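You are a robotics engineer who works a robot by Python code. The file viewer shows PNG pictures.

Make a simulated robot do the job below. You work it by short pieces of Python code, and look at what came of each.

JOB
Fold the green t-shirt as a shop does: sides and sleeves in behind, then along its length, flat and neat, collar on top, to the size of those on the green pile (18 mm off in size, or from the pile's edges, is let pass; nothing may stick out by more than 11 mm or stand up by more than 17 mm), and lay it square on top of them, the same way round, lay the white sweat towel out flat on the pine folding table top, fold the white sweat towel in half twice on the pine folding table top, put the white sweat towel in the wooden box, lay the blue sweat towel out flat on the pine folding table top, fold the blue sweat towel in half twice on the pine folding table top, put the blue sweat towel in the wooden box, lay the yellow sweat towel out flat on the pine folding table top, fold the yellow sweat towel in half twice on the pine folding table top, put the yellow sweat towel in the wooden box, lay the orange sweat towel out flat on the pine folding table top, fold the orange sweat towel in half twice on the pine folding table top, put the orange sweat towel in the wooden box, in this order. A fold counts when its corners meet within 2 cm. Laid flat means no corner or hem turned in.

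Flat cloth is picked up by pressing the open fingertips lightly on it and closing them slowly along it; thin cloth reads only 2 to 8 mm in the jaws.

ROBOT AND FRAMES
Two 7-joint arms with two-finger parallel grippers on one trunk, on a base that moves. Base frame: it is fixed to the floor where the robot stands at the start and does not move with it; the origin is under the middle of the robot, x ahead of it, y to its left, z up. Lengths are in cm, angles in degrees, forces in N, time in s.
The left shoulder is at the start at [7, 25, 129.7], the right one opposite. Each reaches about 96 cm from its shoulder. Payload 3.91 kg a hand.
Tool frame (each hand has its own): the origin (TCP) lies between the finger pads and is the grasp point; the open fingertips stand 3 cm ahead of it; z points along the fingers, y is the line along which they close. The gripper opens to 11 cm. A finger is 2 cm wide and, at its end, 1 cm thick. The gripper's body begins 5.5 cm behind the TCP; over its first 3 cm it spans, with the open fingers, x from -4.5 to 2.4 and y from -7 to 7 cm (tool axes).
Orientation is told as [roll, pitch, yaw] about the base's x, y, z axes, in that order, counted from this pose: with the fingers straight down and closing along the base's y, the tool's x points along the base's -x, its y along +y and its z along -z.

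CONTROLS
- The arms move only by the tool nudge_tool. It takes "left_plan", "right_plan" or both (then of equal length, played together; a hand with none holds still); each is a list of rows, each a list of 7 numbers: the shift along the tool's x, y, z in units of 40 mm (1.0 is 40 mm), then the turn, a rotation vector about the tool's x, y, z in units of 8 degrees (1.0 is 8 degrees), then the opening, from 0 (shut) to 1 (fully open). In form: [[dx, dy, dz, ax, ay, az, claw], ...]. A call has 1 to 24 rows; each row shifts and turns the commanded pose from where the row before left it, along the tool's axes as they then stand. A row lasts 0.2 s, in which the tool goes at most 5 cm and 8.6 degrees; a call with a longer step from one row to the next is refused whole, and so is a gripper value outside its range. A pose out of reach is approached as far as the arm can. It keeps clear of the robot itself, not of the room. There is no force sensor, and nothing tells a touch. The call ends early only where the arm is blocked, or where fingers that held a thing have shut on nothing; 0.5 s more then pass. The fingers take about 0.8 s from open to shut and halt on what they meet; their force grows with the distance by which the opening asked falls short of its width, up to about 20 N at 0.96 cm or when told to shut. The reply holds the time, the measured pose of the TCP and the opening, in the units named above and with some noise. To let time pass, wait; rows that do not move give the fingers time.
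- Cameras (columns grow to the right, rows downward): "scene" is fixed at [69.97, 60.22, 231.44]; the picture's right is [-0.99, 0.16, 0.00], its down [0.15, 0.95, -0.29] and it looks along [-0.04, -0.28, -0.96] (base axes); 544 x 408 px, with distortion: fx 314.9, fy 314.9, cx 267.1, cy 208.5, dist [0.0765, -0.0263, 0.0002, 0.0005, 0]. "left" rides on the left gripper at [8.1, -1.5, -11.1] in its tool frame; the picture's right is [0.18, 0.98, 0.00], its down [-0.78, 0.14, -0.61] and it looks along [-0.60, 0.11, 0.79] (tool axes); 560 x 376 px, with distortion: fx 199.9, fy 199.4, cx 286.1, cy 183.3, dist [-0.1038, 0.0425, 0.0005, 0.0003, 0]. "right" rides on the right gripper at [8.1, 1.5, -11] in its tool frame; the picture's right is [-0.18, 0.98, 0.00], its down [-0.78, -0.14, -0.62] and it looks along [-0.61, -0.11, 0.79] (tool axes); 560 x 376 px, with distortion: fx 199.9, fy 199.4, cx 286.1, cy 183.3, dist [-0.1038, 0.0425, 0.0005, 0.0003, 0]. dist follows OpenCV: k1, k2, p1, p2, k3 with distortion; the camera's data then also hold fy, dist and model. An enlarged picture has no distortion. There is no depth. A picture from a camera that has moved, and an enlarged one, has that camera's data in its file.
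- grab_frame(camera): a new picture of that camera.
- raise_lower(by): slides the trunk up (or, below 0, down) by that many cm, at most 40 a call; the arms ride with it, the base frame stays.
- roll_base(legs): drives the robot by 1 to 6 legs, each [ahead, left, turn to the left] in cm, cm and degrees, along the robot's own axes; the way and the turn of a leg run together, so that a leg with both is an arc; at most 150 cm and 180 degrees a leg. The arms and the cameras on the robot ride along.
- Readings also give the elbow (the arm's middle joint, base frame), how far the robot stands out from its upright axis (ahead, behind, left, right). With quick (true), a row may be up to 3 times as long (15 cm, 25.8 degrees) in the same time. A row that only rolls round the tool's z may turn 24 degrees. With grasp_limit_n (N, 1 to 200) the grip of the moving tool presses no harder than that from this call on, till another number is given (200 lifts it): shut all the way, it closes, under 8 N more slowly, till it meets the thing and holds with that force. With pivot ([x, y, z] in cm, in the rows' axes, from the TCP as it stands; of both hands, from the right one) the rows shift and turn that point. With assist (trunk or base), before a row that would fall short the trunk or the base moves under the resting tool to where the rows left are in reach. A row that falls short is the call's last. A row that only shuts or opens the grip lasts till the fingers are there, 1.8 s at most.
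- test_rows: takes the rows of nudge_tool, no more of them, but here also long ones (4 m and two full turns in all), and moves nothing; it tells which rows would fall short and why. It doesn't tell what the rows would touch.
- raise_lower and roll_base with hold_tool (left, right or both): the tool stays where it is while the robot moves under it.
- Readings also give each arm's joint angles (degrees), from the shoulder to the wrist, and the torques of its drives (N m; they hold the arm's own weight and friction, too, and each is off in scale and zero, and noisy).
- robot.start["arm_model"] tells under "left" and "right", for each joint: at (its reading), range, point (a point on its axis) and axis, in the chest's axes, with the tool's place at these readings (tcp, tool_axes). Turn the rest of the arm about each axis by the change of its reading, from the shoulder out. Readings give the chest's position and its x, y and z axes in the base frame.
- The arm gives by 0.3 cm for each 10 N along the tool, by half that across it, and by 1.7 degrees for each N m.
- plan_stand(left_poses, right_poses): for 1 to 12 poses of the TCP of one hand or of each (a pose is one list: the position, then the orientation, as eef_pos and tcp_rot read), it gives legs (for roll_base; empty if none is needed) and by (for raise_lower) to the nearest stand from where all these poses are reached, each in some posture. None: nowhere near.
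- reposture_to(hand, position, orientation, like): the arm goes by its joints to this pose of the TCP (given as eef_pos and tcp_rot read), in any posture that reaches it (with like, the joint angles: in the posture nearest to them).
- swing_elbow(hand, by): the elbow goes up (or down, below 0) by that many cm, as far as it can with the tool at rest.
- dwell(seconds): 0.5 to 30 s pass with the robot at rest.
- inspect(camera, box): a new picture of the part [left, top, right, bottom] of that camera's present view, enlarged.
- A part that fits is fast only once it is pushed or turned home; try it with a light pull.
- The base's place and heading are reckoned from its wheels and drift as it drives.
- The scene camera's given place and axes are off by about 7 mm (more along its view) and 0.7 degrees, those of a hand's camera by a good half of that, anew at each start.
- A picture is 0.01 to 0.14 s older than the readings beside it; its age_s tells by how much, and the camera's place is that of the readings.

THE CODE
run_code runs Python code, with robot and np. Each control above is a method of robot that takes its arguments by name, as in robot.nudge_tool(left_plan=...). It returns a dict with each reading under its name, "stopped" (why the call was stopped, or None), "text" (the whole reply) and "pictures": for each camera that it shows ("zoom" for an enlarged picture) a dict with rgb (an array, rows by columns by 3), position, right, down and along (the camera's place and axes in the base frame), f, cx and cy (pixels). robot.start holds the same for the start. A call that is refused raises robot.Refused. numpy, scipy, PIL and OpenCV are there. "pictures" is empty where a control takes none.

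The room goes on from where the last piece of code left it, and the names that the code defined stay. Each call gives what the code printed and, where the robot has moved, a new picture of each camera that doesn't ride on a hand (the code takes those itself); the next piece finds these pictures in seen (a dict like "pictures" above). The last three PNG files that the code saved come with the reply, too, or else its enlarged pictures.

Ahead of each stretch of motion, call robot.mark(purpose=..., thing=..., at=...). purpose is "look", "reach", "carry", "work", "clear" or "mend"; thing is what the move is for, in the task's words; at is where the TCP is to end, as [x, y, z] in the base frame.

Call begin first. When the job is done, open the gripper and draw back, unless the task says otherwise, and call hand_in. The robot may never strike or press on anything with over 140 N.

Request:
begin()

```text
The code runs in /workdir/runs/start0.
t: 0.0
left_eef_pos: [26.1, 33.22, 160.28]
left_tcp_rot: [0.0, -0.2, -0.5]
left_opening: 11.0
left_joint angles: [22.4, 147.2, 21.5, 97.8, 158.7, -115.0, 24.2]
left_joint torques: [0.47, 8.57, 4.71, -8.68, -0.09, 0.08, 0.03]
left_elbow: [-4.2, 46.0, 161.9]
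right_eef_pos: [34.57, 3.11, 159.91]
right_tcp_rot: [0.1, 0.6, -0.2]
right_opening: 11.0
right_joint angles: [160.7, 9.0, -104.9, 76.6, -21.3, 105.9, -111.7]
right_joint torques: [10.25, 4.46, 3.9, -7.99, 0.14, 0.06, 0.07]
right_elbow: [20.61, -29.38, 167.09]
trunk travel left (down, up): [-73.2, 20.8]
robot x, y, heading: [-0.42, 0.19, -0.1]
stands out: [40.0, 29.0, 55.0, 37.0]
chest position: [0.2, 0.14, 129.71]
chest axes: [[1.0, 0.0, -0.0016], [0.0, 1.0, -0.0011], [0.0016, 0.0011, 1.0]]
at 0 s; pictures: scene
```

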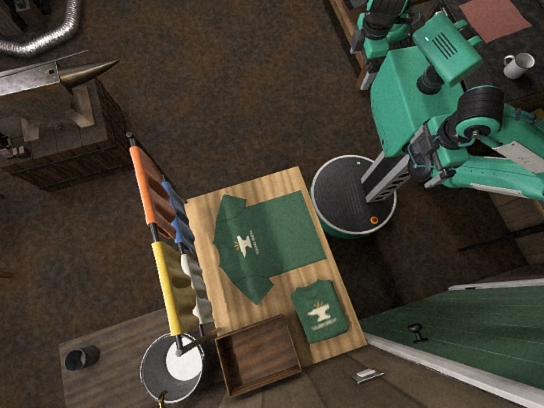

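```python
import numpy as np, cv2
from PIL import Image
print(robot.start.keys())
for k,v in robot.start.items():
    if k not in('pictures','text'): print(k,v)
def save(p,n): Image.fromarray(p['rgb']).save(n)
p=robot.start['pictures']['scene']
print({k:v for k,v in p.items() if k!='rgb'})
r=robot.inspect(camera='scene',box=[110,120,390,408])
z=r['pictures']['zoom'];save(z,'z.png');print(z['rgb'].shape,{k:v for k,v in z.items() if k!='rgb'})
for c in('left','right'):
    r=robot.grab_frame(camera=c);q=r['pictures'][c];save(q,c+'.png');print({k:v for k,v in q.items() if k!='rgb'})
```

```text
dict_keys(['stopped', 'text', 't', 'left_eef_pos', 'left_tcp_rot', 'left_opening', 'left_joint angles', 'left_joint torques', 'left_elbow', 'right_eef_pos', 'right_tcp_rot', 'right_opening', 'right_joint angles', 'right_joint torques', 'right_elbow', 'trunk travel left (down, up)', 'robot x, y, heading', 'stands out', 'chest position', 'chest axes', 'pictures', 'arm_model'])
stopped None
t 0.0
left_eef_pos [26.1, 33.22, 160.28]
left_tcp_rot [0.0, -0.2, -0.5]
left_opening 11.0
left_joint angles [22.4, 147.2, 21.5, 97.8, 158.7, -115.0, 24.2]
left_joint torques [0.47, 8.57, 4.71, -8.68, -0.09, 0.08, 0.03]
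left_elbow [-4.2, 46.0, 161.9]
right_eef_pos [34.57, 3.11, 159.91]
right_tcp_rot [0.1, 0.6, -0.2]
right_opening 11.0
right_joint angles [160.7, 9.0, -104.9, 76.6, -21.3, 105.9, -111.7]
right_joint torques [10.25, 4.46, 3.9, -7.99, 0.14, 0.06, 0.07]
right_elbow [20.61, -29.38, 167.09]
trunk travel left (down, up) [-73.2, 20.8]
robot x, y, heading [-0.42, 0.19, -0.1]
stands out [40.0, 29.0, 55.0, 37.0]
chest position [0.2, 0.14, 129.71]
chest axes [[1.0, 0.0, -0.0016], [0.0, 1.0, -0.0011], [0.0016, 0.0011, 1.0]]
arm_model {'left': {'at': [22.35, 147.22, 21.49, 97.84, 158.65, -115.04, 24.22], 'range': [[-66.0, 170.0], [-23.0, 147.0], [-147.0, 147.0], [2.0, 144.0], [-164.0, 164.0], [-115.0, 115.0], [-172.0, 172.0]], 'point': [[6.79, 17.29, 0.06], [6.79, 24.85, 0.07], [2.93, 31.34, 9.4], [-4.49, 45.85, 32.26], [4.81, 42.35, 39.0], [25.46, 32.8, 49.75], [25.49, 32.81, 44.25]], 'axis': [[0.0, -1.0, -0.0011], [0.9242, -0.0004, 0.3818], [0.3211, -0.5405, -0.7777], [0.531, 0.7827, -0.3247], [-0.8207, 0.3795, -0.4272], [-0.4177, -0.9086, -0.0047], [-0.0059, -0.0024, 1.0]], 'slides': [False, False, False, False, False, False, False], 'tcp': [25.57, 32.85, 30.75], 'tool_axes': [[-0.9999, 0.0082, -0.0059], [0.0082, 1.0, 0.0025], [0.0059, 0.0024, -1.0]]}, 'right': {'at': [160.71, 9.05, -104.91, 76.62, -21.29, 105.86, -111.72], 'range': [[-66.0, 170.0], [-23.0, 147.0], [-147.0, 147.0], [2.0, 144.0], [-164.0, 164.0], [-115.0, 115.0], [-172.0, 172.0]], 'point': [[6.79, -17.59, 0.02], [6.79, -25.15, 0.02], [10.68, -27.05, 11.2], [20.36, -29.57, 37.43], [25.12, -19.76, 42.47], [34.18, 2.67, 49.36], [34.14, 2.69, 43.86]], 'axis': [[0.0, -1.0, -0.0011], [0.9444, 0.0004, -0.3288], [0.3247, -0.1583, 0.9325], [-0.8993, 0.2537, 0.3562], [0.3601, 0.8917, 0.2741], [-0.928, 0.3724, 0.0076], [-0.0067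, 0.0036, -1.0]], 'slides': [False, False, False, False, False, False, False], 'tcp': [34.05, 2.74, 30.36], 'tool_axes': [[-1.0, 0.0026, 0.0067], [0.0026, 1.0, 0.0035], [-0.0067, 0.0036, -1.0]]}}
{'position': array([ 69.97,  60.22, 231.44]), 'right': array([-0.9878,  0.1555,  0.    ]), 'down': array([ 0.149 ,  0.9468, -0.2851]), 'along': array([-0.0443, -0.2817, -0.9585]), 'f': 314.9, 'cx': 267.1, 'cy': 208.5, 'fy': 314.9, 'dist': array([ 0.0765, -0.0263,  0.0002,  0.0005,  0.    ]), 'model': 'radial', 'age_s': 0.05}
(410, 544, 3) {'position': array([ 69.97,  60.22, 231.44]), 'right': array([-0.9878,  0.1555,  0.    ]), 'down': array([ 0.149 ,  0.9468, -0.2851]), 'along': array([-0.0443, -0.2817, -0.9585]), 'f': 456.7, 'cx': 295.8, 'cy': 127.5, 'age_s': 0.05}
{'position': array([ 17.91,  31.84, 171.3 ]), 'right': array([-1.699e-01,  9.854e-01,  5.000e-04]), 'down': array([0.7755, 0.1334, 0.6171]), 'along': array([ 0.6081,  0.1052, -0.7869]), 'f': 199.9, 'cx': 286.1, 'cy': 183.3, 'fy': 199.4, 'dist': array([-0.1038,  0.0425,  0.0005,  0.0003,  0.    ]), 'model': 'radial', 'age_s': 0.046}
{'position': array([ 26.7 ,   4.62, 171.03]), 'right': array([1.812e-01, 9.834e-01, 3.000e-04]), 'down': array([ 0.7817, -0.1442,  0.6068]), 'along': array([ 0.5968, -0.1096, -0.7948]), 'f': 199.9, 'cx': 286.1, 'cy': 183.3, 'fy': 199.4, 'dist': array([-0.1038,  0.0425,  0.0005,  0.0003,  0.    ]), 'model': 'radial', 'age_s': 0.034}
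at 0 s; pictures: z.png, left.png, right.png
```

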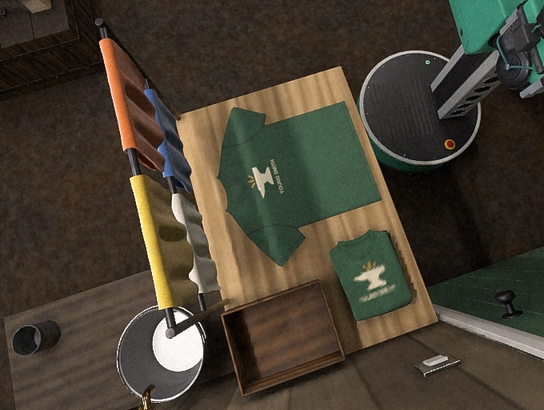

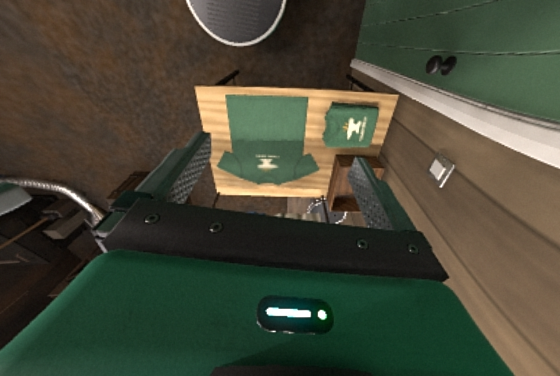

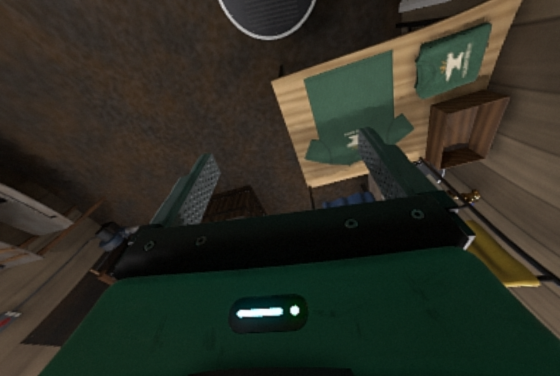

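```python
def zoom(cam,box,name=None,scale=2):
    z=robot.inspect(camera=cam,box=box)['pictures']['zoom']
    if name:
        im=Image.fromarray(z['rgb']); im=im.resize((im.width*scale,im.height*scale),Image.LANCZOS); im.save(name)
    return z
Z1=zoom('scene',[170,150,380,390],'a.png')
Z2=zoom('left',[180,70,410,240],'b.png')
Z3=zoom('right',[260,0,530,230],'c.png')
for z in (Z1,Z2,Z3): print(z['rgb'].shape,{k:v for k,v in z.items() if k!='rgb'})
```

```text
(410, 544, 3) {'position': array([ 69.97,  60.22, 231.44]), 'right': array([-0.9878,  0.1555,  0.    ]), 'down': array([ 0.149 ,  0.9468, -0.2851]), 'along': array([-0.0443, -0.2817, -0.9585]), 'f': 546.6, 'cx': 258.7, 'cy': 101.3, 'age_s': 0.05}
(375, 560, 3) {'position': array([ 17.91,  31.84, 171.3 ]), 'right': array([-1.699e-01,  9.854e-01,  5.000e-04]), 'down': array([0.7755, 0.1334, 0.6171]), 'along': array([ 0.6081,  0.1052, -0.7869]), 'f': 418.0, 'cx': 259.9, 'cy': 251.6, 'age_s': 0.046}
(375, 560, 3) {'position': array([ 26.7 ,   4.62, 171.03]), 'right': array([1.812e-01, 9.834e-01, 3.000e-04]), 'down': array([ 0.7817, -0.1442,  0.6068]), 'along': array([ 0.5968, -0.1096, -0.7948]), 'f': 305.6, 'cx': 104.6, 'cy': 300.2, 'age_s': 0.034}
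at 0 s; pictures: a.png, b.png, c.png
```

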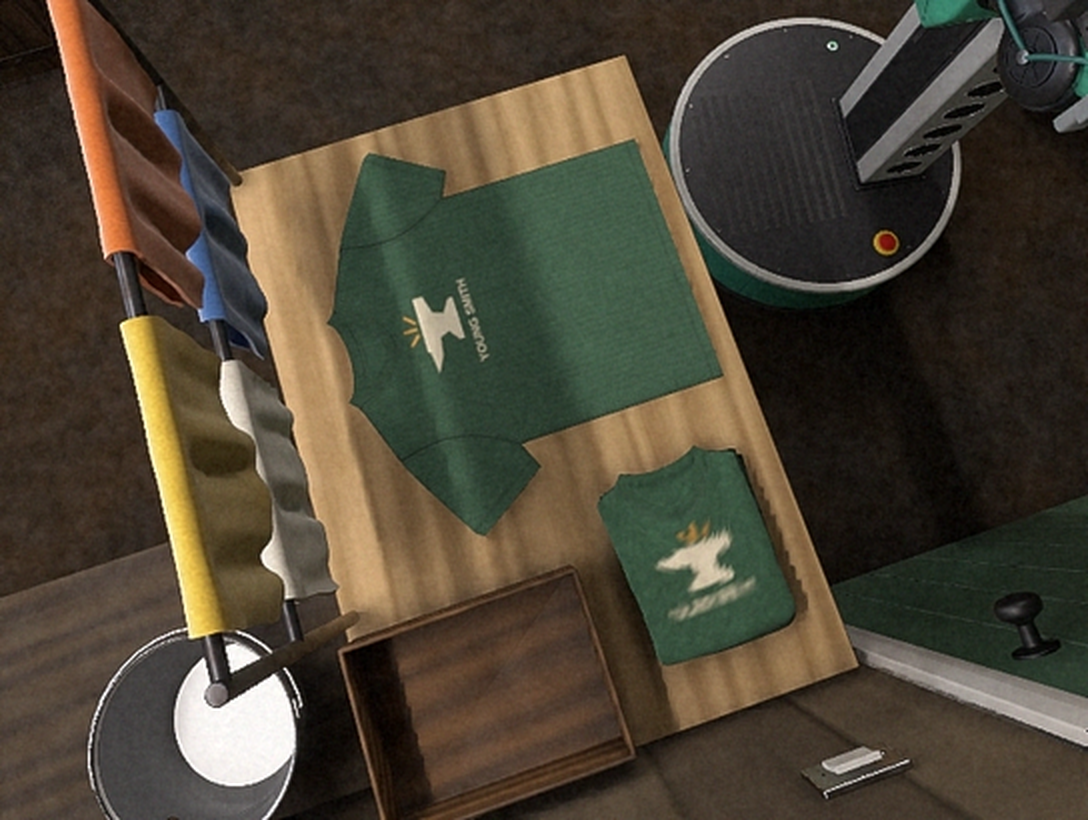

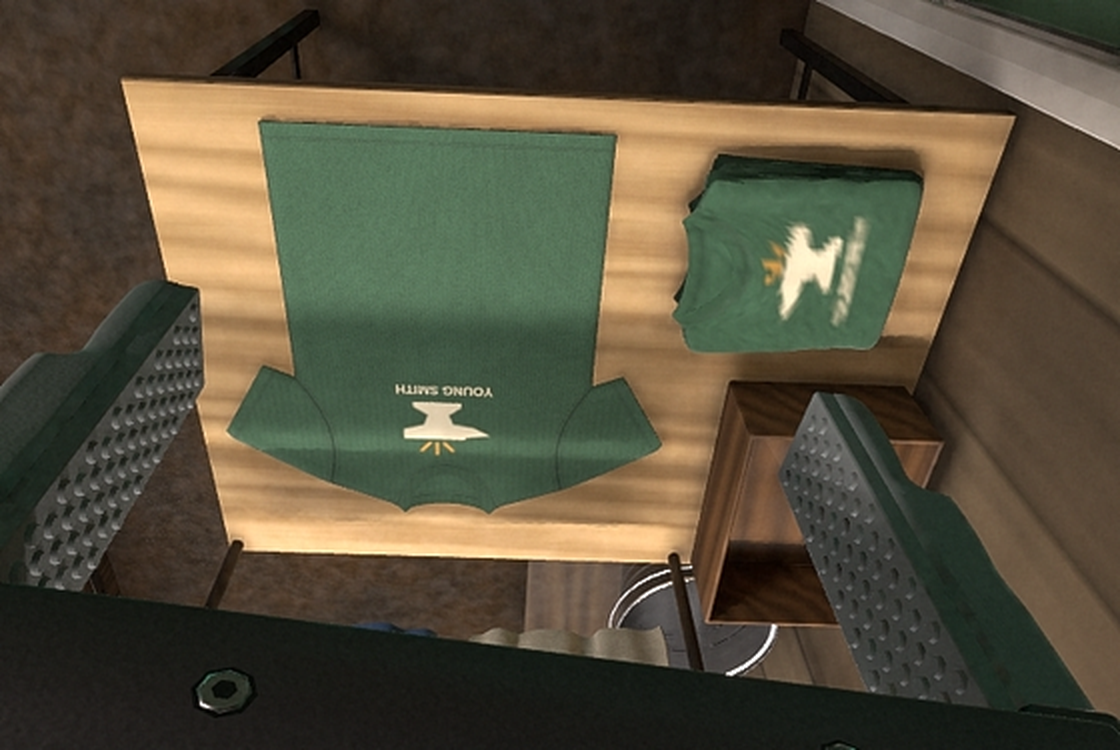

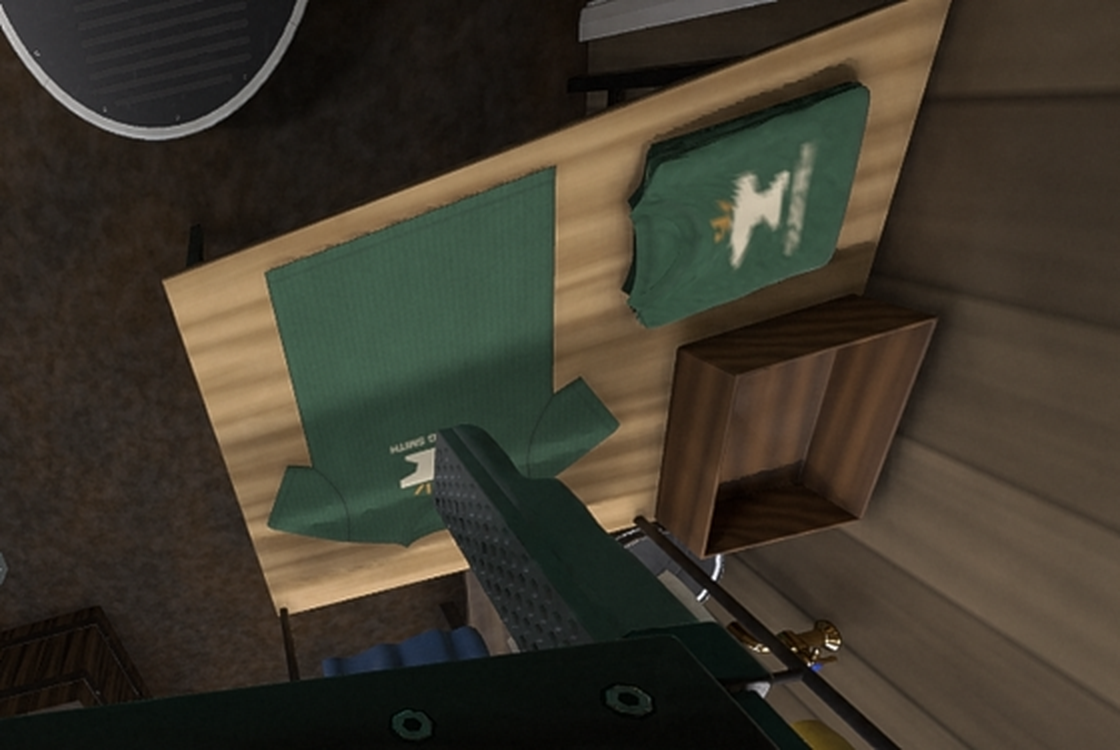

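```python
np.set_printoptions(precision=2,suppress=True,linewidth=160)
def ray(p,u,v,s=1):
    u=(u+0.5)/s-0.5; v=(v+0.5)/s-0.5
    x=(u-p['cx'])/p['f']; y=(v-p['cy'])/p.get('fy',p['f'])
    if 'dist' in p and p['dist'] is not None:
        q=cv2.undistortPoints(np.array([[[x,y]]],float),np.eye(3),np.array(p['dist'],float))[0,0]; x,y=q
    d=np.array(p['along'])+x*np.array(p['right'])+y*np.array(p['down'])
    return np.array(p['position'],float),d/np.linalg.norm(d)
def tri(rs):
    A=np.zeros((3,3));b=np.zeros(3)
    for o,d in rs:
        M=np.eye(3)-np.outer(d,d);A+=M;b+=M@o
    X=np.linalg.solve(A,b)
    return X,np.array([np.linalg.norm(np.cross(X-o,d)) for o,d in rs])
def onz(p,u,v,z,s=1):
    o,d=ray(p,u,v,s);return o+d*(z-o[2])/d[2]
def proj(p,X):
    X=np.atleast_2d(X)-p['position']
    c=np.stack([X@p['right'],X@p['down'],X@p['along']],1)
    x=c[:,0]/c[:,2];y=c[:,1]/c[:,2]
    if 'dist' in p and p['dist'] is not None:
        k1,k2,p1,p2,k3=p['dist'];r2=x*x+y*y;f=1+k1*r2+k2*r2**2+k3*r2**3
        x,y=x*f+2*p1*x*y+p2*(r2+2*x*x),y*f+p1*(r2+2*y*y)+2*p2*x*y
    return np.stack([x*p['f']+p['cx'],y*p.get('fy',p['f'])+p['cy']],1)
F={'tabNR':[(626,56),(122,79),(162,282)],'tabNL':[(858,668),(1016,116),None],
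'hemR':[(637,140),(260,121),(265,272)],'hemL':[(722,376),(617,135),(556,166)],
'slRo':[(368,153),(227,431),(268,527)],'slRi':[(445,171),(262,366),(287,465)],
'slLo':[(486,536),(662,444),(620,426)],'slLi':[(541,466),(625,377),(581,377)],
'colR':[(328,323),(406,512),(408,547)],'colL':[(351,403),(491,513),None],
'boxNR':[(574,566),(751,436),(736,374)],'boxNL':[(635,757),(944,442),(937,318)],'boxFR':[(339,650),(706,623),(705,556)],
'postR':[(236,181),(237,543),(284,610)],'postL':[(356,619),(673,556),(640,521)],
'pileColN':[(695,446),(683,221),(629,205)],'pileColF':[(620,474),(673,316),(628,299)]}
for k,v in F.items():
    rs=[ray(z,*q,2) for z,q in zip((Z1,Z2,Z3),v) if q]
    print(k,*tri(rs), 'hands only',tri(rs[1:])[0] if len(rs)==3 else '')
```

```text
tabNR [42.43 -5.03 77.74] [0.69 0.57 1.09] hands only [41.71 -4.24 79.96]
tabNL [30.18 83.62 82.66] [0.1 0.1] hands only 
hemR [43.57  9.08 79.35] [0.64 0.65 1.13] hands only [42.88  9.48 81.27]
hemL [38.46 45.19 80.5 ] [0.79 0.68 1.18] hands only [37.92 45.06 81.78]
slRo [83.22  4.41 78.63] [0.41 0.73 1.12] hands only [80.64  5.02 82.25]
slRi [72.33  9.03 78.81] [0.44 0.89 1.29] hands only [70.3   9.44 82.19]
slLo [74.19 60.45 80.31] [0.12 0.92 1.02] hands only [73.12 59.59 82.1 ]
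slLi [65.34 52.98 80.54] [0.39 0.87 1.13] hands only [64.53 52.57 81.91]
colR [91.78 28.71 79.29] [0.27 1.12 1.35] hands only [89.15 28.31 82.58]
colL [89.94 40.35 80.97] [0.17 0.17] hands only 
boxNR [63.6  65.77 92.73] [0.42 0.98 1.26] hands only [62.6  64.94 94.3 ]
boxNL [60.51 87.16 93.04] [0.1  0.99 1.07] hands only [59.95 86.28 94.06]
boxFR [92.75 70.37 92.65] [0.28 1.34 1.52] hands only [89.26 67.82 96.38]
postR [103.06   5.16  77.89] [0.35 1.13 1.33] hands only [98.55  5.79 82.92]
postL [92.57 67.64 80.28] [0.46 1.17 1.03] hands only [90.48 65.92 83.05]
pileColN [44.45 53.78 82.83] [0.67 1.25 1.77] hands only [43.49 52.88 85.48]
pileColF [55.12 55.77 83.23] [0.56 1.07 1.5 ] hands only [53.99 54.9  85.62]
at 0 s; pictures: none, as the robot has not moved
```

```python
Zp=zoom('scene',[280,270,360,350],'a.png')
Zp2=zoom('left',[310,92,390,158],'b.png')
Zr=zoom('scene',[100,120,260,380],'c.png')
```

```text
at 0 s; pictures: a.png, b.png, c.png
```

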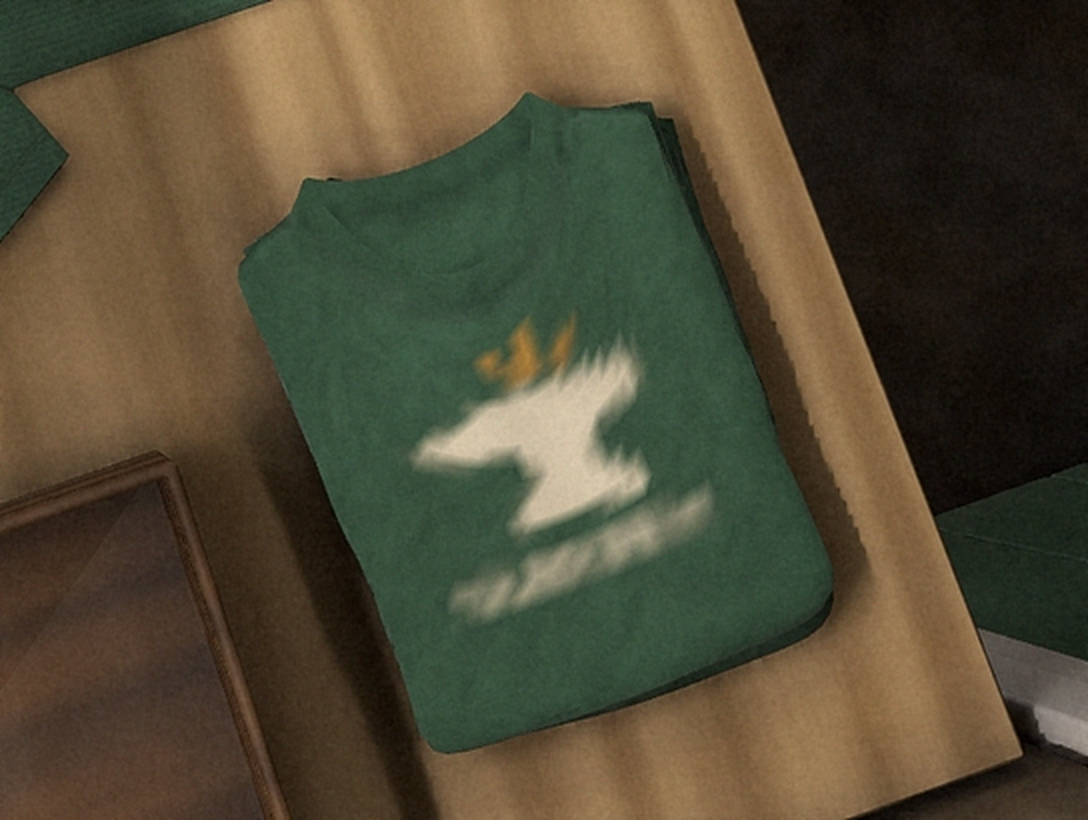

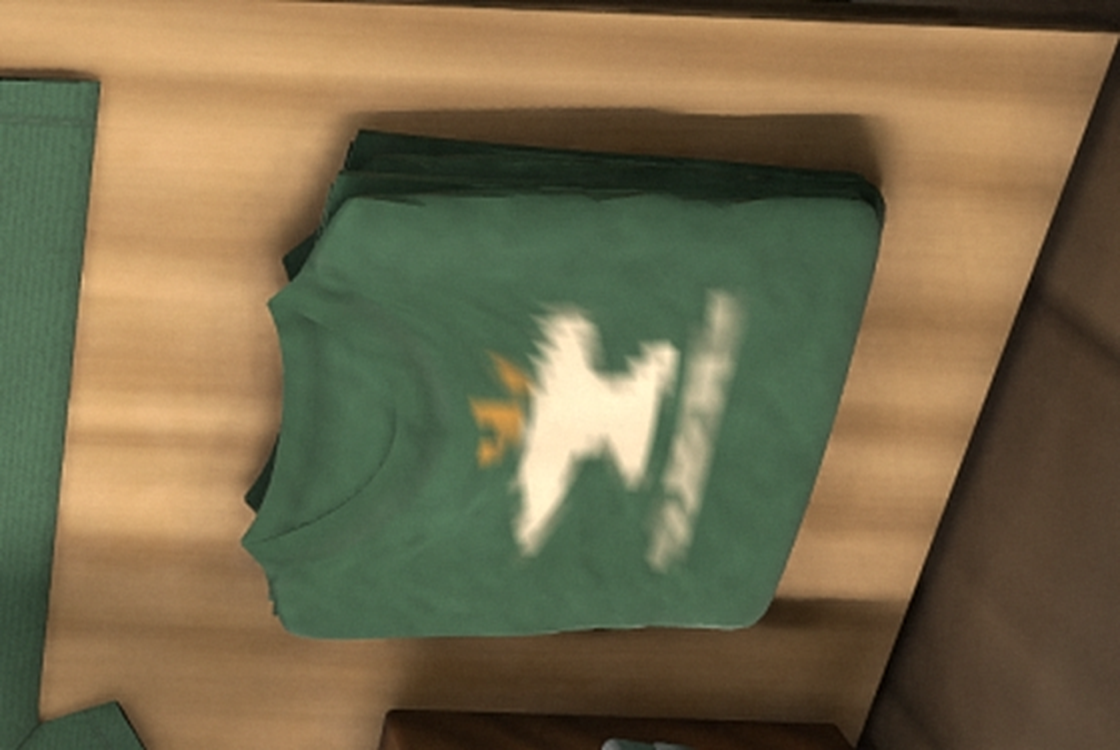

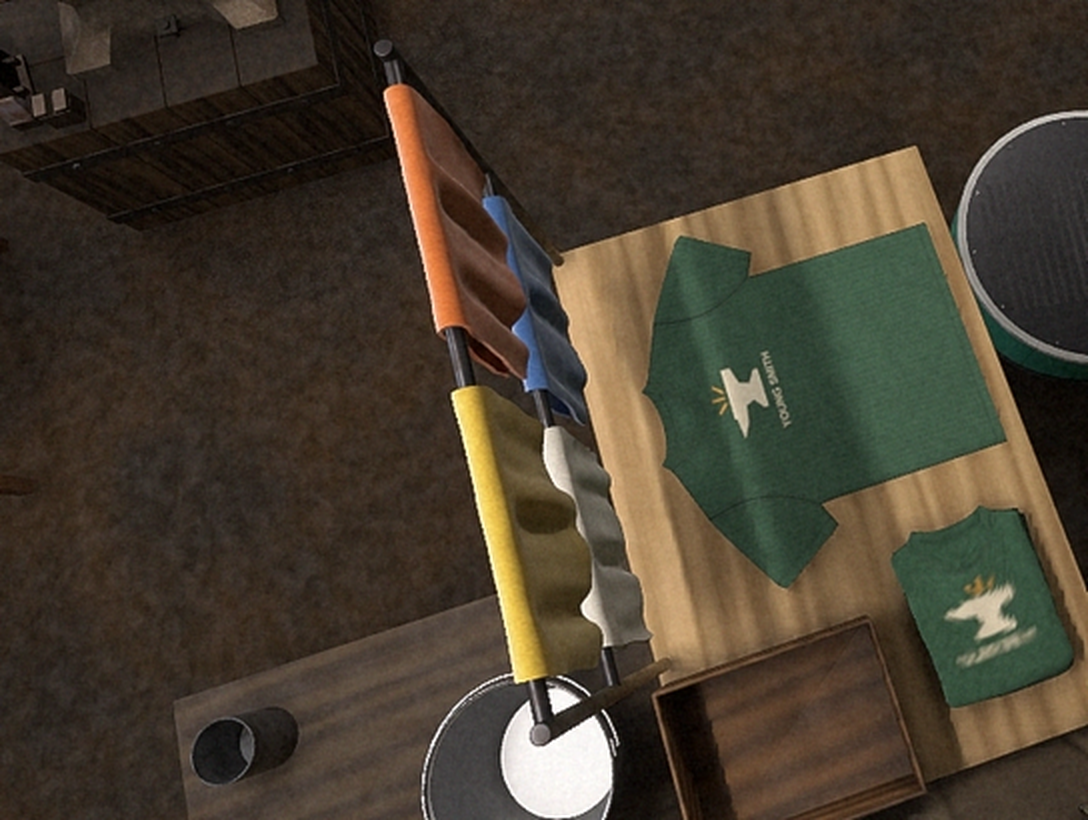

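```python
Za=zoom('scene',[200,215,270,285],'a.png')
Zb=zoom('left',[235,150,300,195],'b.png')
Zc=zoom('left',[270,85,330,125],'c.png')
```

```text
at 0 s; pictures: a.png, b.png, c.png
```

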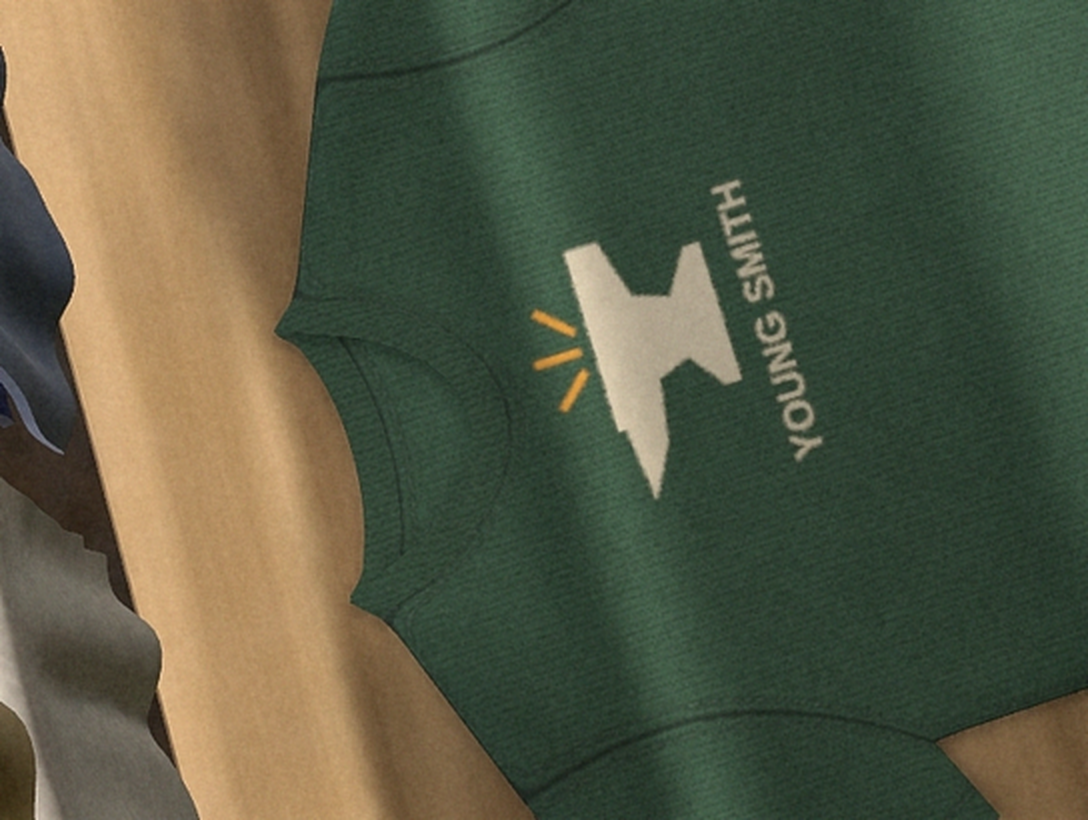

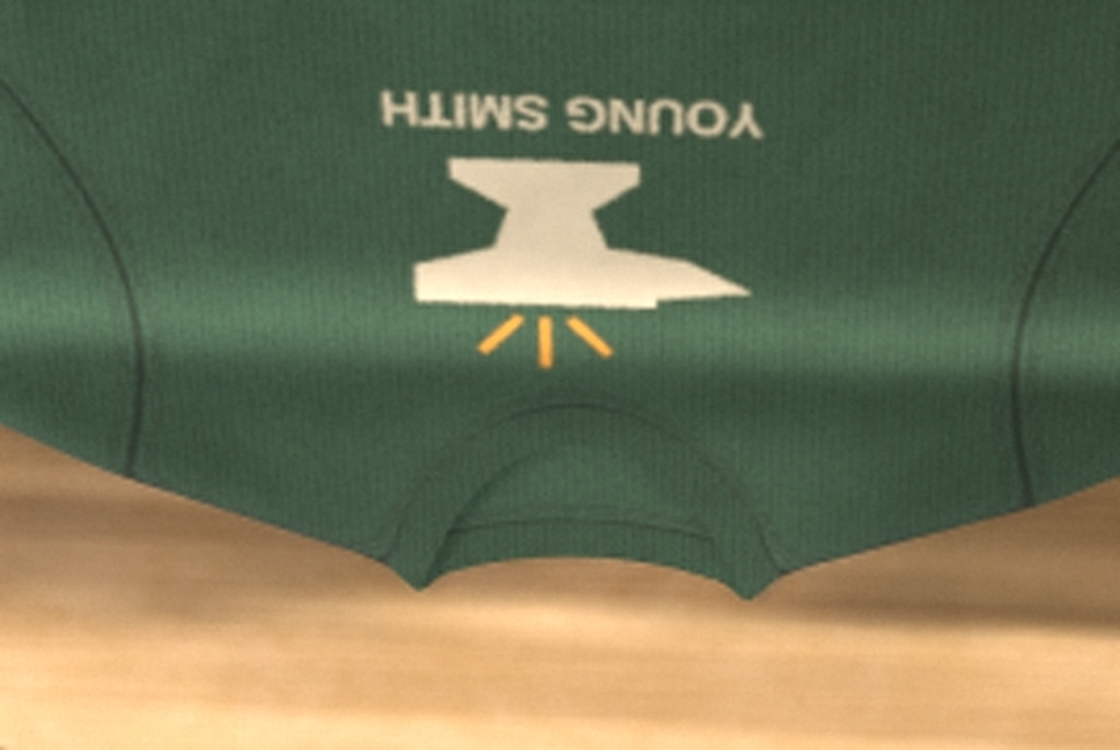

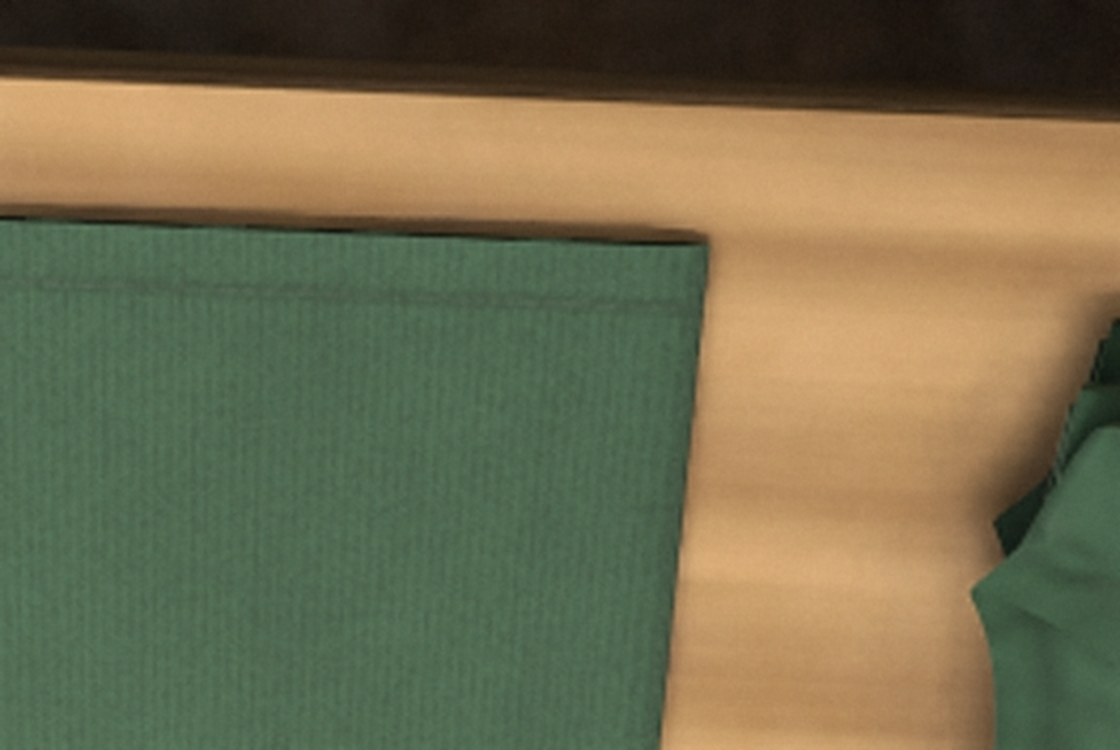

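```python
from scipy.optimize import least_squares
from scipy.spatial.transform import Rotation as Rot
def corr(p,c):
    # c: 3 shift (cm, camera axes), 3 rot (deg, camera axes)
    R=np.stack([p['right'],p['down'],p['along']],1).astype(float)
    U,_,Vt=np.linalg.svd(R);R=U@Vt
    R2=R@Rot.from_rotvec(np.radians(c[3:6])).as_matrix()
    q=dict(p);q['position']=np.array(p['position'])+R@c[:3];q['right'],q['down'],q['along']=R2.T
    return q
flat=['tabNR','tabNL','hemR','hemL','slRo','slRi','slLo','slLi','colR','colL']
keys=[k for k in F if not k.startswith('post')]
X0=np.array([tri([ray(z,*q,2) for z,q in zip((Z1,Z2,Z3),F[k]) if q])[0] for k in keys])
def res(x):
    C=x[:18].reshape(3,6);zt=x[18];P=x[19:].reshape(-1,3);r=[]
    for i,z in enumerate((Z1,Z2,Z3)):
        zc=corr(z,C[i])
        for k,X in zip(keys,P):
            q=F[k][i]
            if q: r+=list((proj(zc,X)[0]-((np.array(q)+.5)/2-.5))/(0.6 if k in flat else 1.0))
    for k,X in zip(keys,P):
        if k in flat: r.append((X[2]-zt-(0 if k.startswith('tab') else 0.3))/0.1)
    r+=list(C[0]/[.4,.4,.8,.4,.4,.4])+list(C[1]/[.35,.35,.35,.3,.3,.3])+list(C[2]/[.35,.35,.35,.3,.3,.3])
    return np.array(r)
s=least_squares(res,np.r_[np.zeros(18),80,X0.ravel()])
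cov=np.linalg.inv(s.jac.T@s.jac)
C0=s.x[:18].reshape(3,6);print(C0,s.x[18],np.sqrt(cov[18,18]),s.cost)
P0=dict(zip(keys,s.x[19:].reshape(-1,3)))
for k in keys: print(k,P0[k])
d=P0['tabNL']-P0['tabNR'];print(np.degrees(np.arctan2(-d[0],d[1])),np.linalg.norm(d))
Zd=zoom('left',[340,0,560,200],'a.png')
Ze=zoom('scene',[350,250,544,408],'b.png')
```

```text
[[ 0.08 -0.01 -0.11  0.05  0.4   0.68]
 [ 0.   -0.2  -0.03  0.36  0.08 -0.42]
 [ 0.07  0.23  0.08 -0.44  0.11  0.17]] 80.4510923600415 1.0448781089325436 23.61133795871285
tabNR [41.87 -4.15 80.43]
tabNL [29.33 84.44 80.44]
hemR [43.18  9.4  80.77]
hemL [38.22 45.26 80.76]
slRo [81.98  4.81 80.73]
slRi [71.4   9.35 80.75]
slLo [73.87 60.31 80.75]
slLi [65.09 52.94 80.78]
colR [90.83 28.66 80.74]
colL [89.05 40.22 80.75]
boxNR [63.42 65.75 92.93]
boxNL [60.52 87.36 92.76]
boxFR [92.45 70.19 93.03]
pileColN [44.24 53.81 83.3 ]
pileColF [54.88 55.75 83.65]
8.060869982955019 89.47218530995269
at 0 s; pictures: a.png, b.png
```

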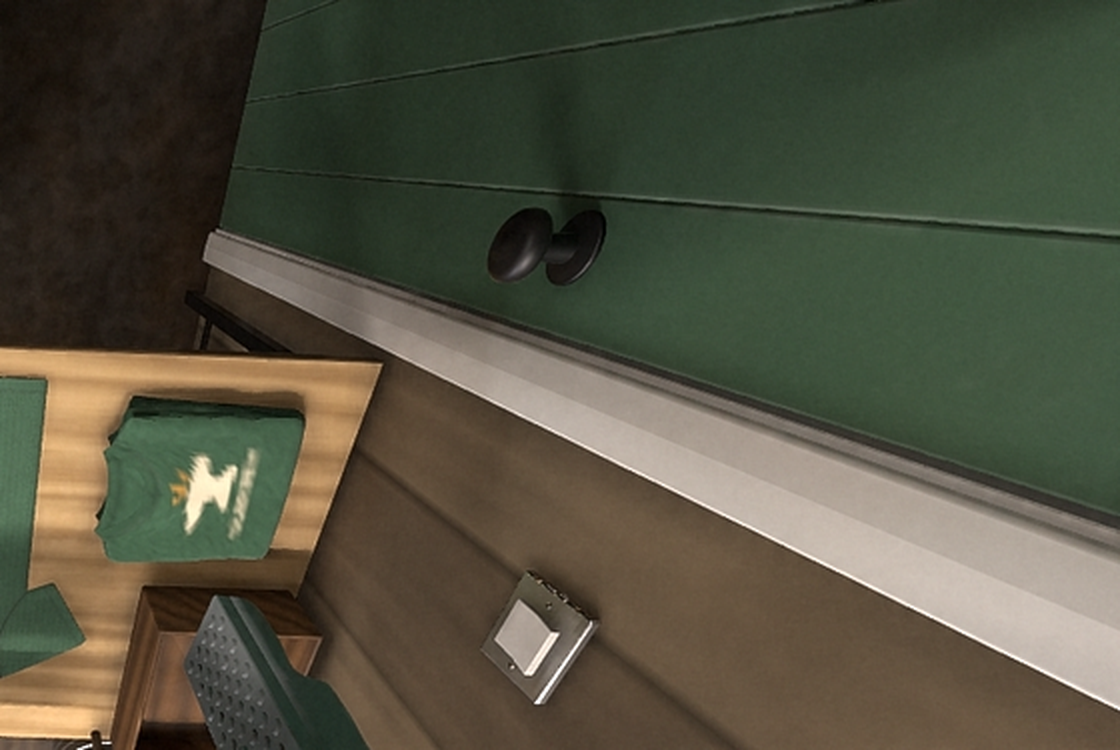

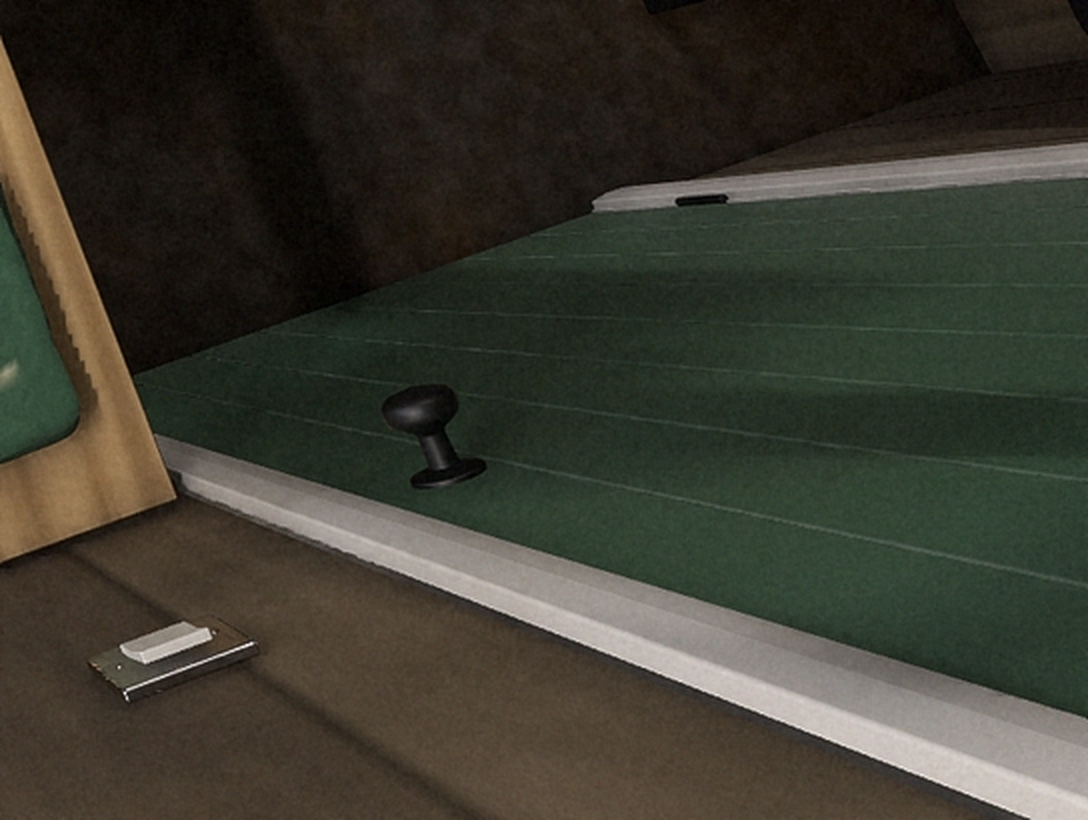

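```python
CS=C0[0].copy();CL=C0[1].copy();CR=C0[2].copy()
TH=8.06;O=np.array([41.87,-4.15,0]);ZT=80.45
RT=Rot.from_euler('z',TH,degrees=True).as_matrix()
def toT(X): return (np.array(X,float)-O)@RT
def toB(X): return np.array(X,float)@RT.T+O
for k in keys: print(k,toT(P0[k]))
sc=lambda p:corr(p,CS)
print('knob',toT(tri([ray(corr(Zd,CL),518,245,2),ray(sc(Ze),420,405,2)])[0]))
print('switch',toT(tri([ray(corr(Zd,CL),520,637,2),ray(sc(Ze),167,638,2)])[0]))
# rack: intersect rays with the vertical plane of the posts
pR=toT(onz(sc(Zr),560,260,ZT,2));pL=toT(onz(sc(Zr),668,665,ZT,2));print('posts',pR,pL)
def onu(p,u,v,U,s=1):
    o,d=ray(p,u,v,s);o=toT(o);d=d@RT;return o+d*(U-o[0])/d[0]
def onv(p,u,v,V,s=1):
    o,d=ray(p,u,v,s);o=toT(o);d=d@RT;return o+d*(V-o[1])/d[1]
U=(pR[0]+pL[0])/2
for n,q in dict(topR=(384,48),topL=(541,734),or1=(397,88),or2=(452,329),ye1=(465,390),ye2=(530,680),bl1=(493,198),bl2=(535,389),wh1=(555,428),wh2=(610,648)).items():
    print(n,onu(sc(Zr),*q,U,2))
def ortho(p,z,u0=-6,u1=68,v0=-6,v1=94,k=10,name=None,grid=True):
    # picture: up = away from robot (u), left = v
    us=np.arange(u1,u0,-1/k);vs=np.arange(v1,v0,-1/k)
    Uu,Vv=np.meshgrid(us,vs,indexing='ij')
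    X=toB(np.stack([Uu.ravel(),Vv.ravel(),np.full(Uu.size,z)],1))
    q=proj(p,X).astype(np.float32).reshape(*Uu.shape,2)
    im=cv2.remap(p['rgb'],q[...,0],q[...,1],cv2.INTER_CUBIC)
    raw=im.copy()
    if grid:
        st=5 if (u1-u0)>25 else 2
        for a in range(int(np.ceil(u0/st))*st,int(u1)+1,st):
            y=int(round((u1-a)*k));cv2.putText(im,str(a),(0,y+4),0,0.4,(255,255,0),1)
            for b in range(int(np.ceil(v0/st))*st,int(v1)+1,st):
                x=int(round((v1-b)*k));cv2.drawMarker(im,(x,y),(255,60,60),cv2.MARKER_CROSS,5,1)
        for b in range(int(np.ceil(v0/st))*st,int(v1)+1,st):
            cv2.putText(im,str(b),(int((v1-b)*k)-7,12),0,0.4,(255,255,0),1)
    if name: Image.fromarray(im).save(name)
    return raw
_=ortho(sc(Z1),ZT+.3,name='a.png')
_=ortho(sc(Zp),83.5,-2,32,52,90,25,name='b.png')
```

```text
tabNR [ 0.   -0.   80.43]
tabNL [ 0.   89.47 80.44]
hemR [ 3.2  13.23 80.77]
hemL [ 3.32 49.43 80.76]
slRo [40.97  3.25 80.73]
slRi [31.13  9.22 80.75]
slLo [40.72 59.34 80.75]
slLi [31.   53.28 80.78]
colR [53.08 25.62 80.74]
colL [52.94 37.31 80.75]
boxNR [31.14 66.18 92.93]
boxNL [31.3  87.99 92.76]
boxFR [60.51 66.52 93.03]
pileColN [10.47 57.05 83.3 ]
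pileColF [21.28 57.48 83.65]
knob [-14.05  84.62 102.59]
switch [ 13.18  88.57 119.79]
posts [60.11  1.34 80.45] [59.75 64.19 80.45]
topR [ 59.93   3.43 149.52]
topL [ 59.93  64.03 148.26]
or1 [ 59.93   6.97 148.25]
or2 [ 59.93  30.67 147.88]
ye1 [ 59.93  36.23 148.06]
ye2 [ 59.93  60.03 147.99]
bl1 [ 59.93   6.27 119.05]
bl2 [ 59.93  30.95 121.46]
wh1 [ 59.93  34.64 116.01]
wh2 [ 59.93  59.59 115.58]
at 0 s; pictures: a.png, b.png
```

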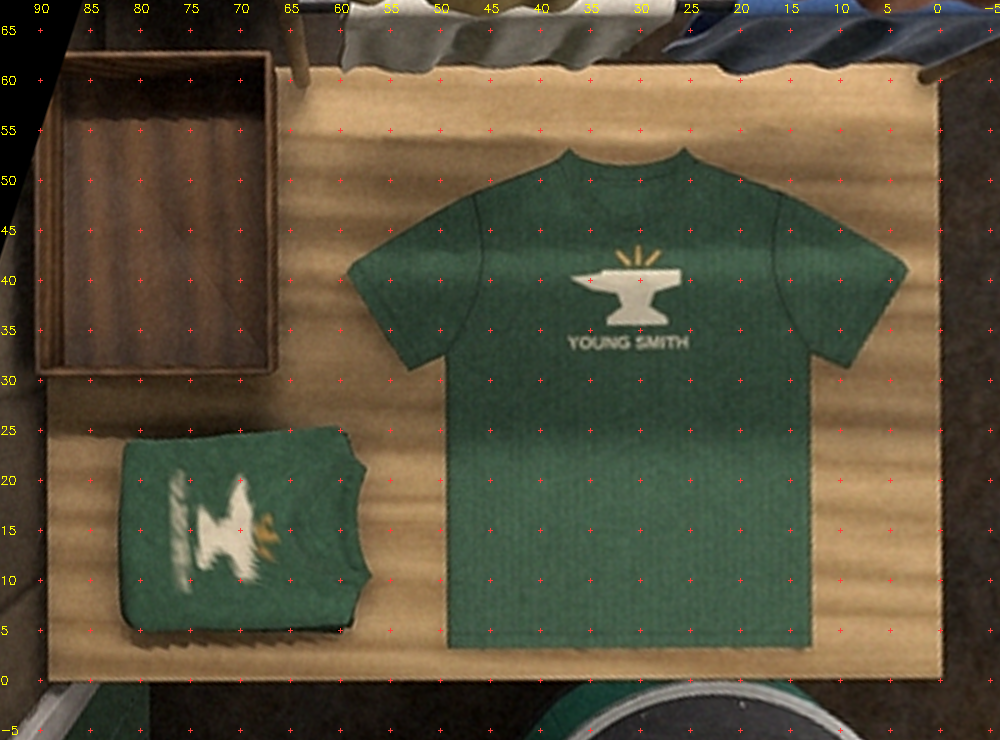

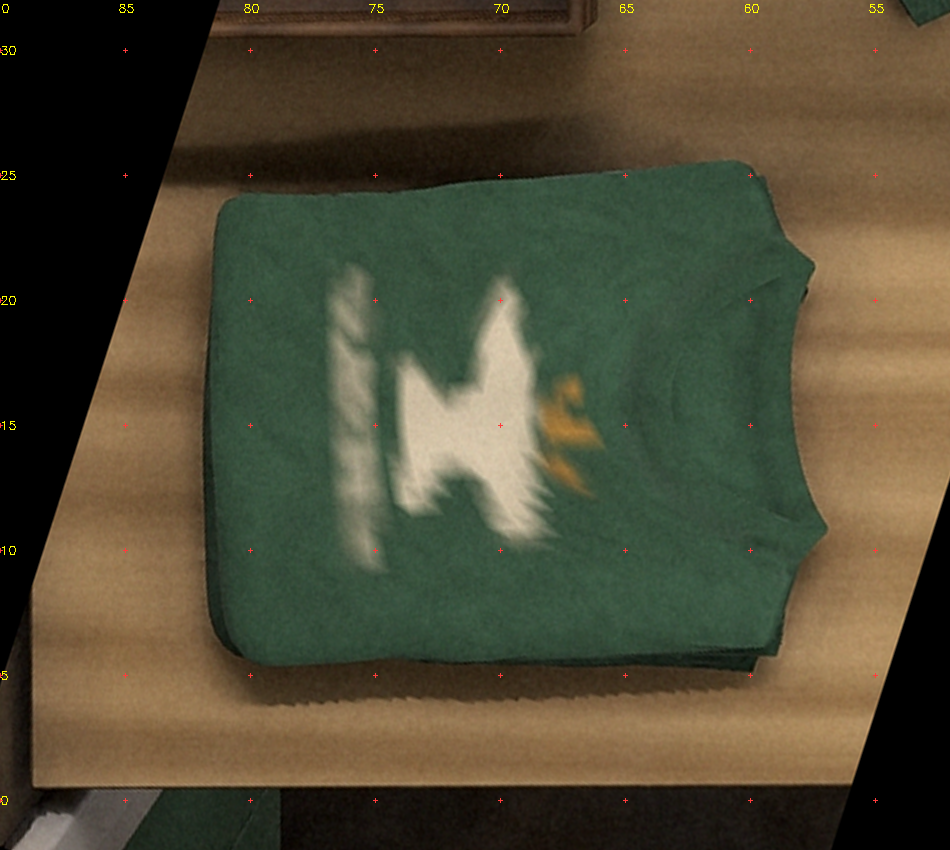

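```python
AM=robot.start['arm_model']
def fk(h,q,full=False):
    m=AM[h];R=np.eye(3);t=np.zeros(3);pts=[];axs=[]
    for i in range(7):
        a=np.array(m['axis'][i]);a=a/np.linalg.norm(a);p=np.array(m['point'][i])
        pts.append(R@p+t);axs.append(R@a)
        Ri=Rot.from_rotvec(a*np.radians(q[i]-m['at'][i])).as_matrix()
        t=R@(p-Ri@p)+t;R=R@Ri
    P=R@np.array(m['tcp'])+t;A=R@np.array(m['tool_axes']).T
    return (P,A,np.array(pts),np.array(axs)) if full else (P,A)
R0=np.diag([-1.,1,-1])
def rpy2R(r): return Rot.from_euler('xyz',r,degrees=True).as_matrix()@R0
def R2rpy(R): return Rot.from_matrix(R@R0).as_euler('xyz',degrees=True)
for h in('left','right'):
    P,A,pts,ax=fk(h,[0]*7,True);print(h,P,'\n',A,'\n',pts,'\n',ax)
    print(R2rpy(fk(h,robot.start[h+'_joint angles'])[1]))
r=robot.test_rows(left_plan=[[0,0,5,0,0,0,1],[-3,0,5,0,0,0,1]])
print(r)
print(robot.plan_stand(left_poses=[list(toB([50,21.6,83.5]))+[0,0,8]],right_poses=[list(toB([4,21.6,83.5]))+[0,0,8]]))
print(toT([-.42,.19,0]))
Zq=zoom('scene',[290,0,544,250],'a.png')
```

```text
left [  6.95  24.96 -95.94] 
 [[-1. -0.  0.]
 [-0.  1.  0.]
 [-0.  0. -1.]] 
 [[  6.79  17.29   0.06]
 [  6.79  24.85   0.07]
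 [  6.8   24.86 -11.93]
 [  8.86  24.9  -39.93]
 [  6.88  24.9  -51.78]
 [  6.92  24.93 -76.94]
 [  6.93  24.94 -82.44]] 
 [[ 0. -1. -0.]
 [ 1.  0.  0.]
 [-0. -0.  1.]
 [ 0. -1. -0.]
 [-0. -0.  1.]
 [ 0. -1. -0.]
 [-0. -0.  1.]]
[ 0.05 -0.44 -0.51]
right [  6.96 -25.05 -95.98] 
 [[-1.  0.  0.]
 [ 0.  1.  0.]
 [-0.  0. -1.]] 
 [[  6.79 -17.59   0.02]
 [  6.79 -25.15   0.  ]
 [  6.82 -25.14 -11.99]
 [  8.87 -25.11 -39.98]
 [  6.88 -25.1  -51.83]
 [  6.93 -25.07 -76.98]
 [  6.94 -25.06 -82.48]] 
 [[ 0. -1. -0.]
 [-1.  0. -0.]
 [ 0.  0. -1.]
 [-0. -1. -0.]
 [ 0.  0. -1.]
 [-0. -1. -0.]
 [ 0.  0. -1.]]
[ 0.14  0.39 -0.15]
{'stopped': None, 'text': 'every row is in reach', 'every row is in reach': '', 'pictures': {}}
{'stopped': None, 'text': 'legs: [[15.0, 7.5, 0.0], [0.0, 0.0, -15.0]]\nby: -10.0', 'legs': [[15.0, 7.5, 0.0], [0.0, 0.0, -15.0]], 'by': -10.0, 'pictures': {}}
[-41.26  10.23   0.  ]
at 0 s; pictures: scene, a.png
```

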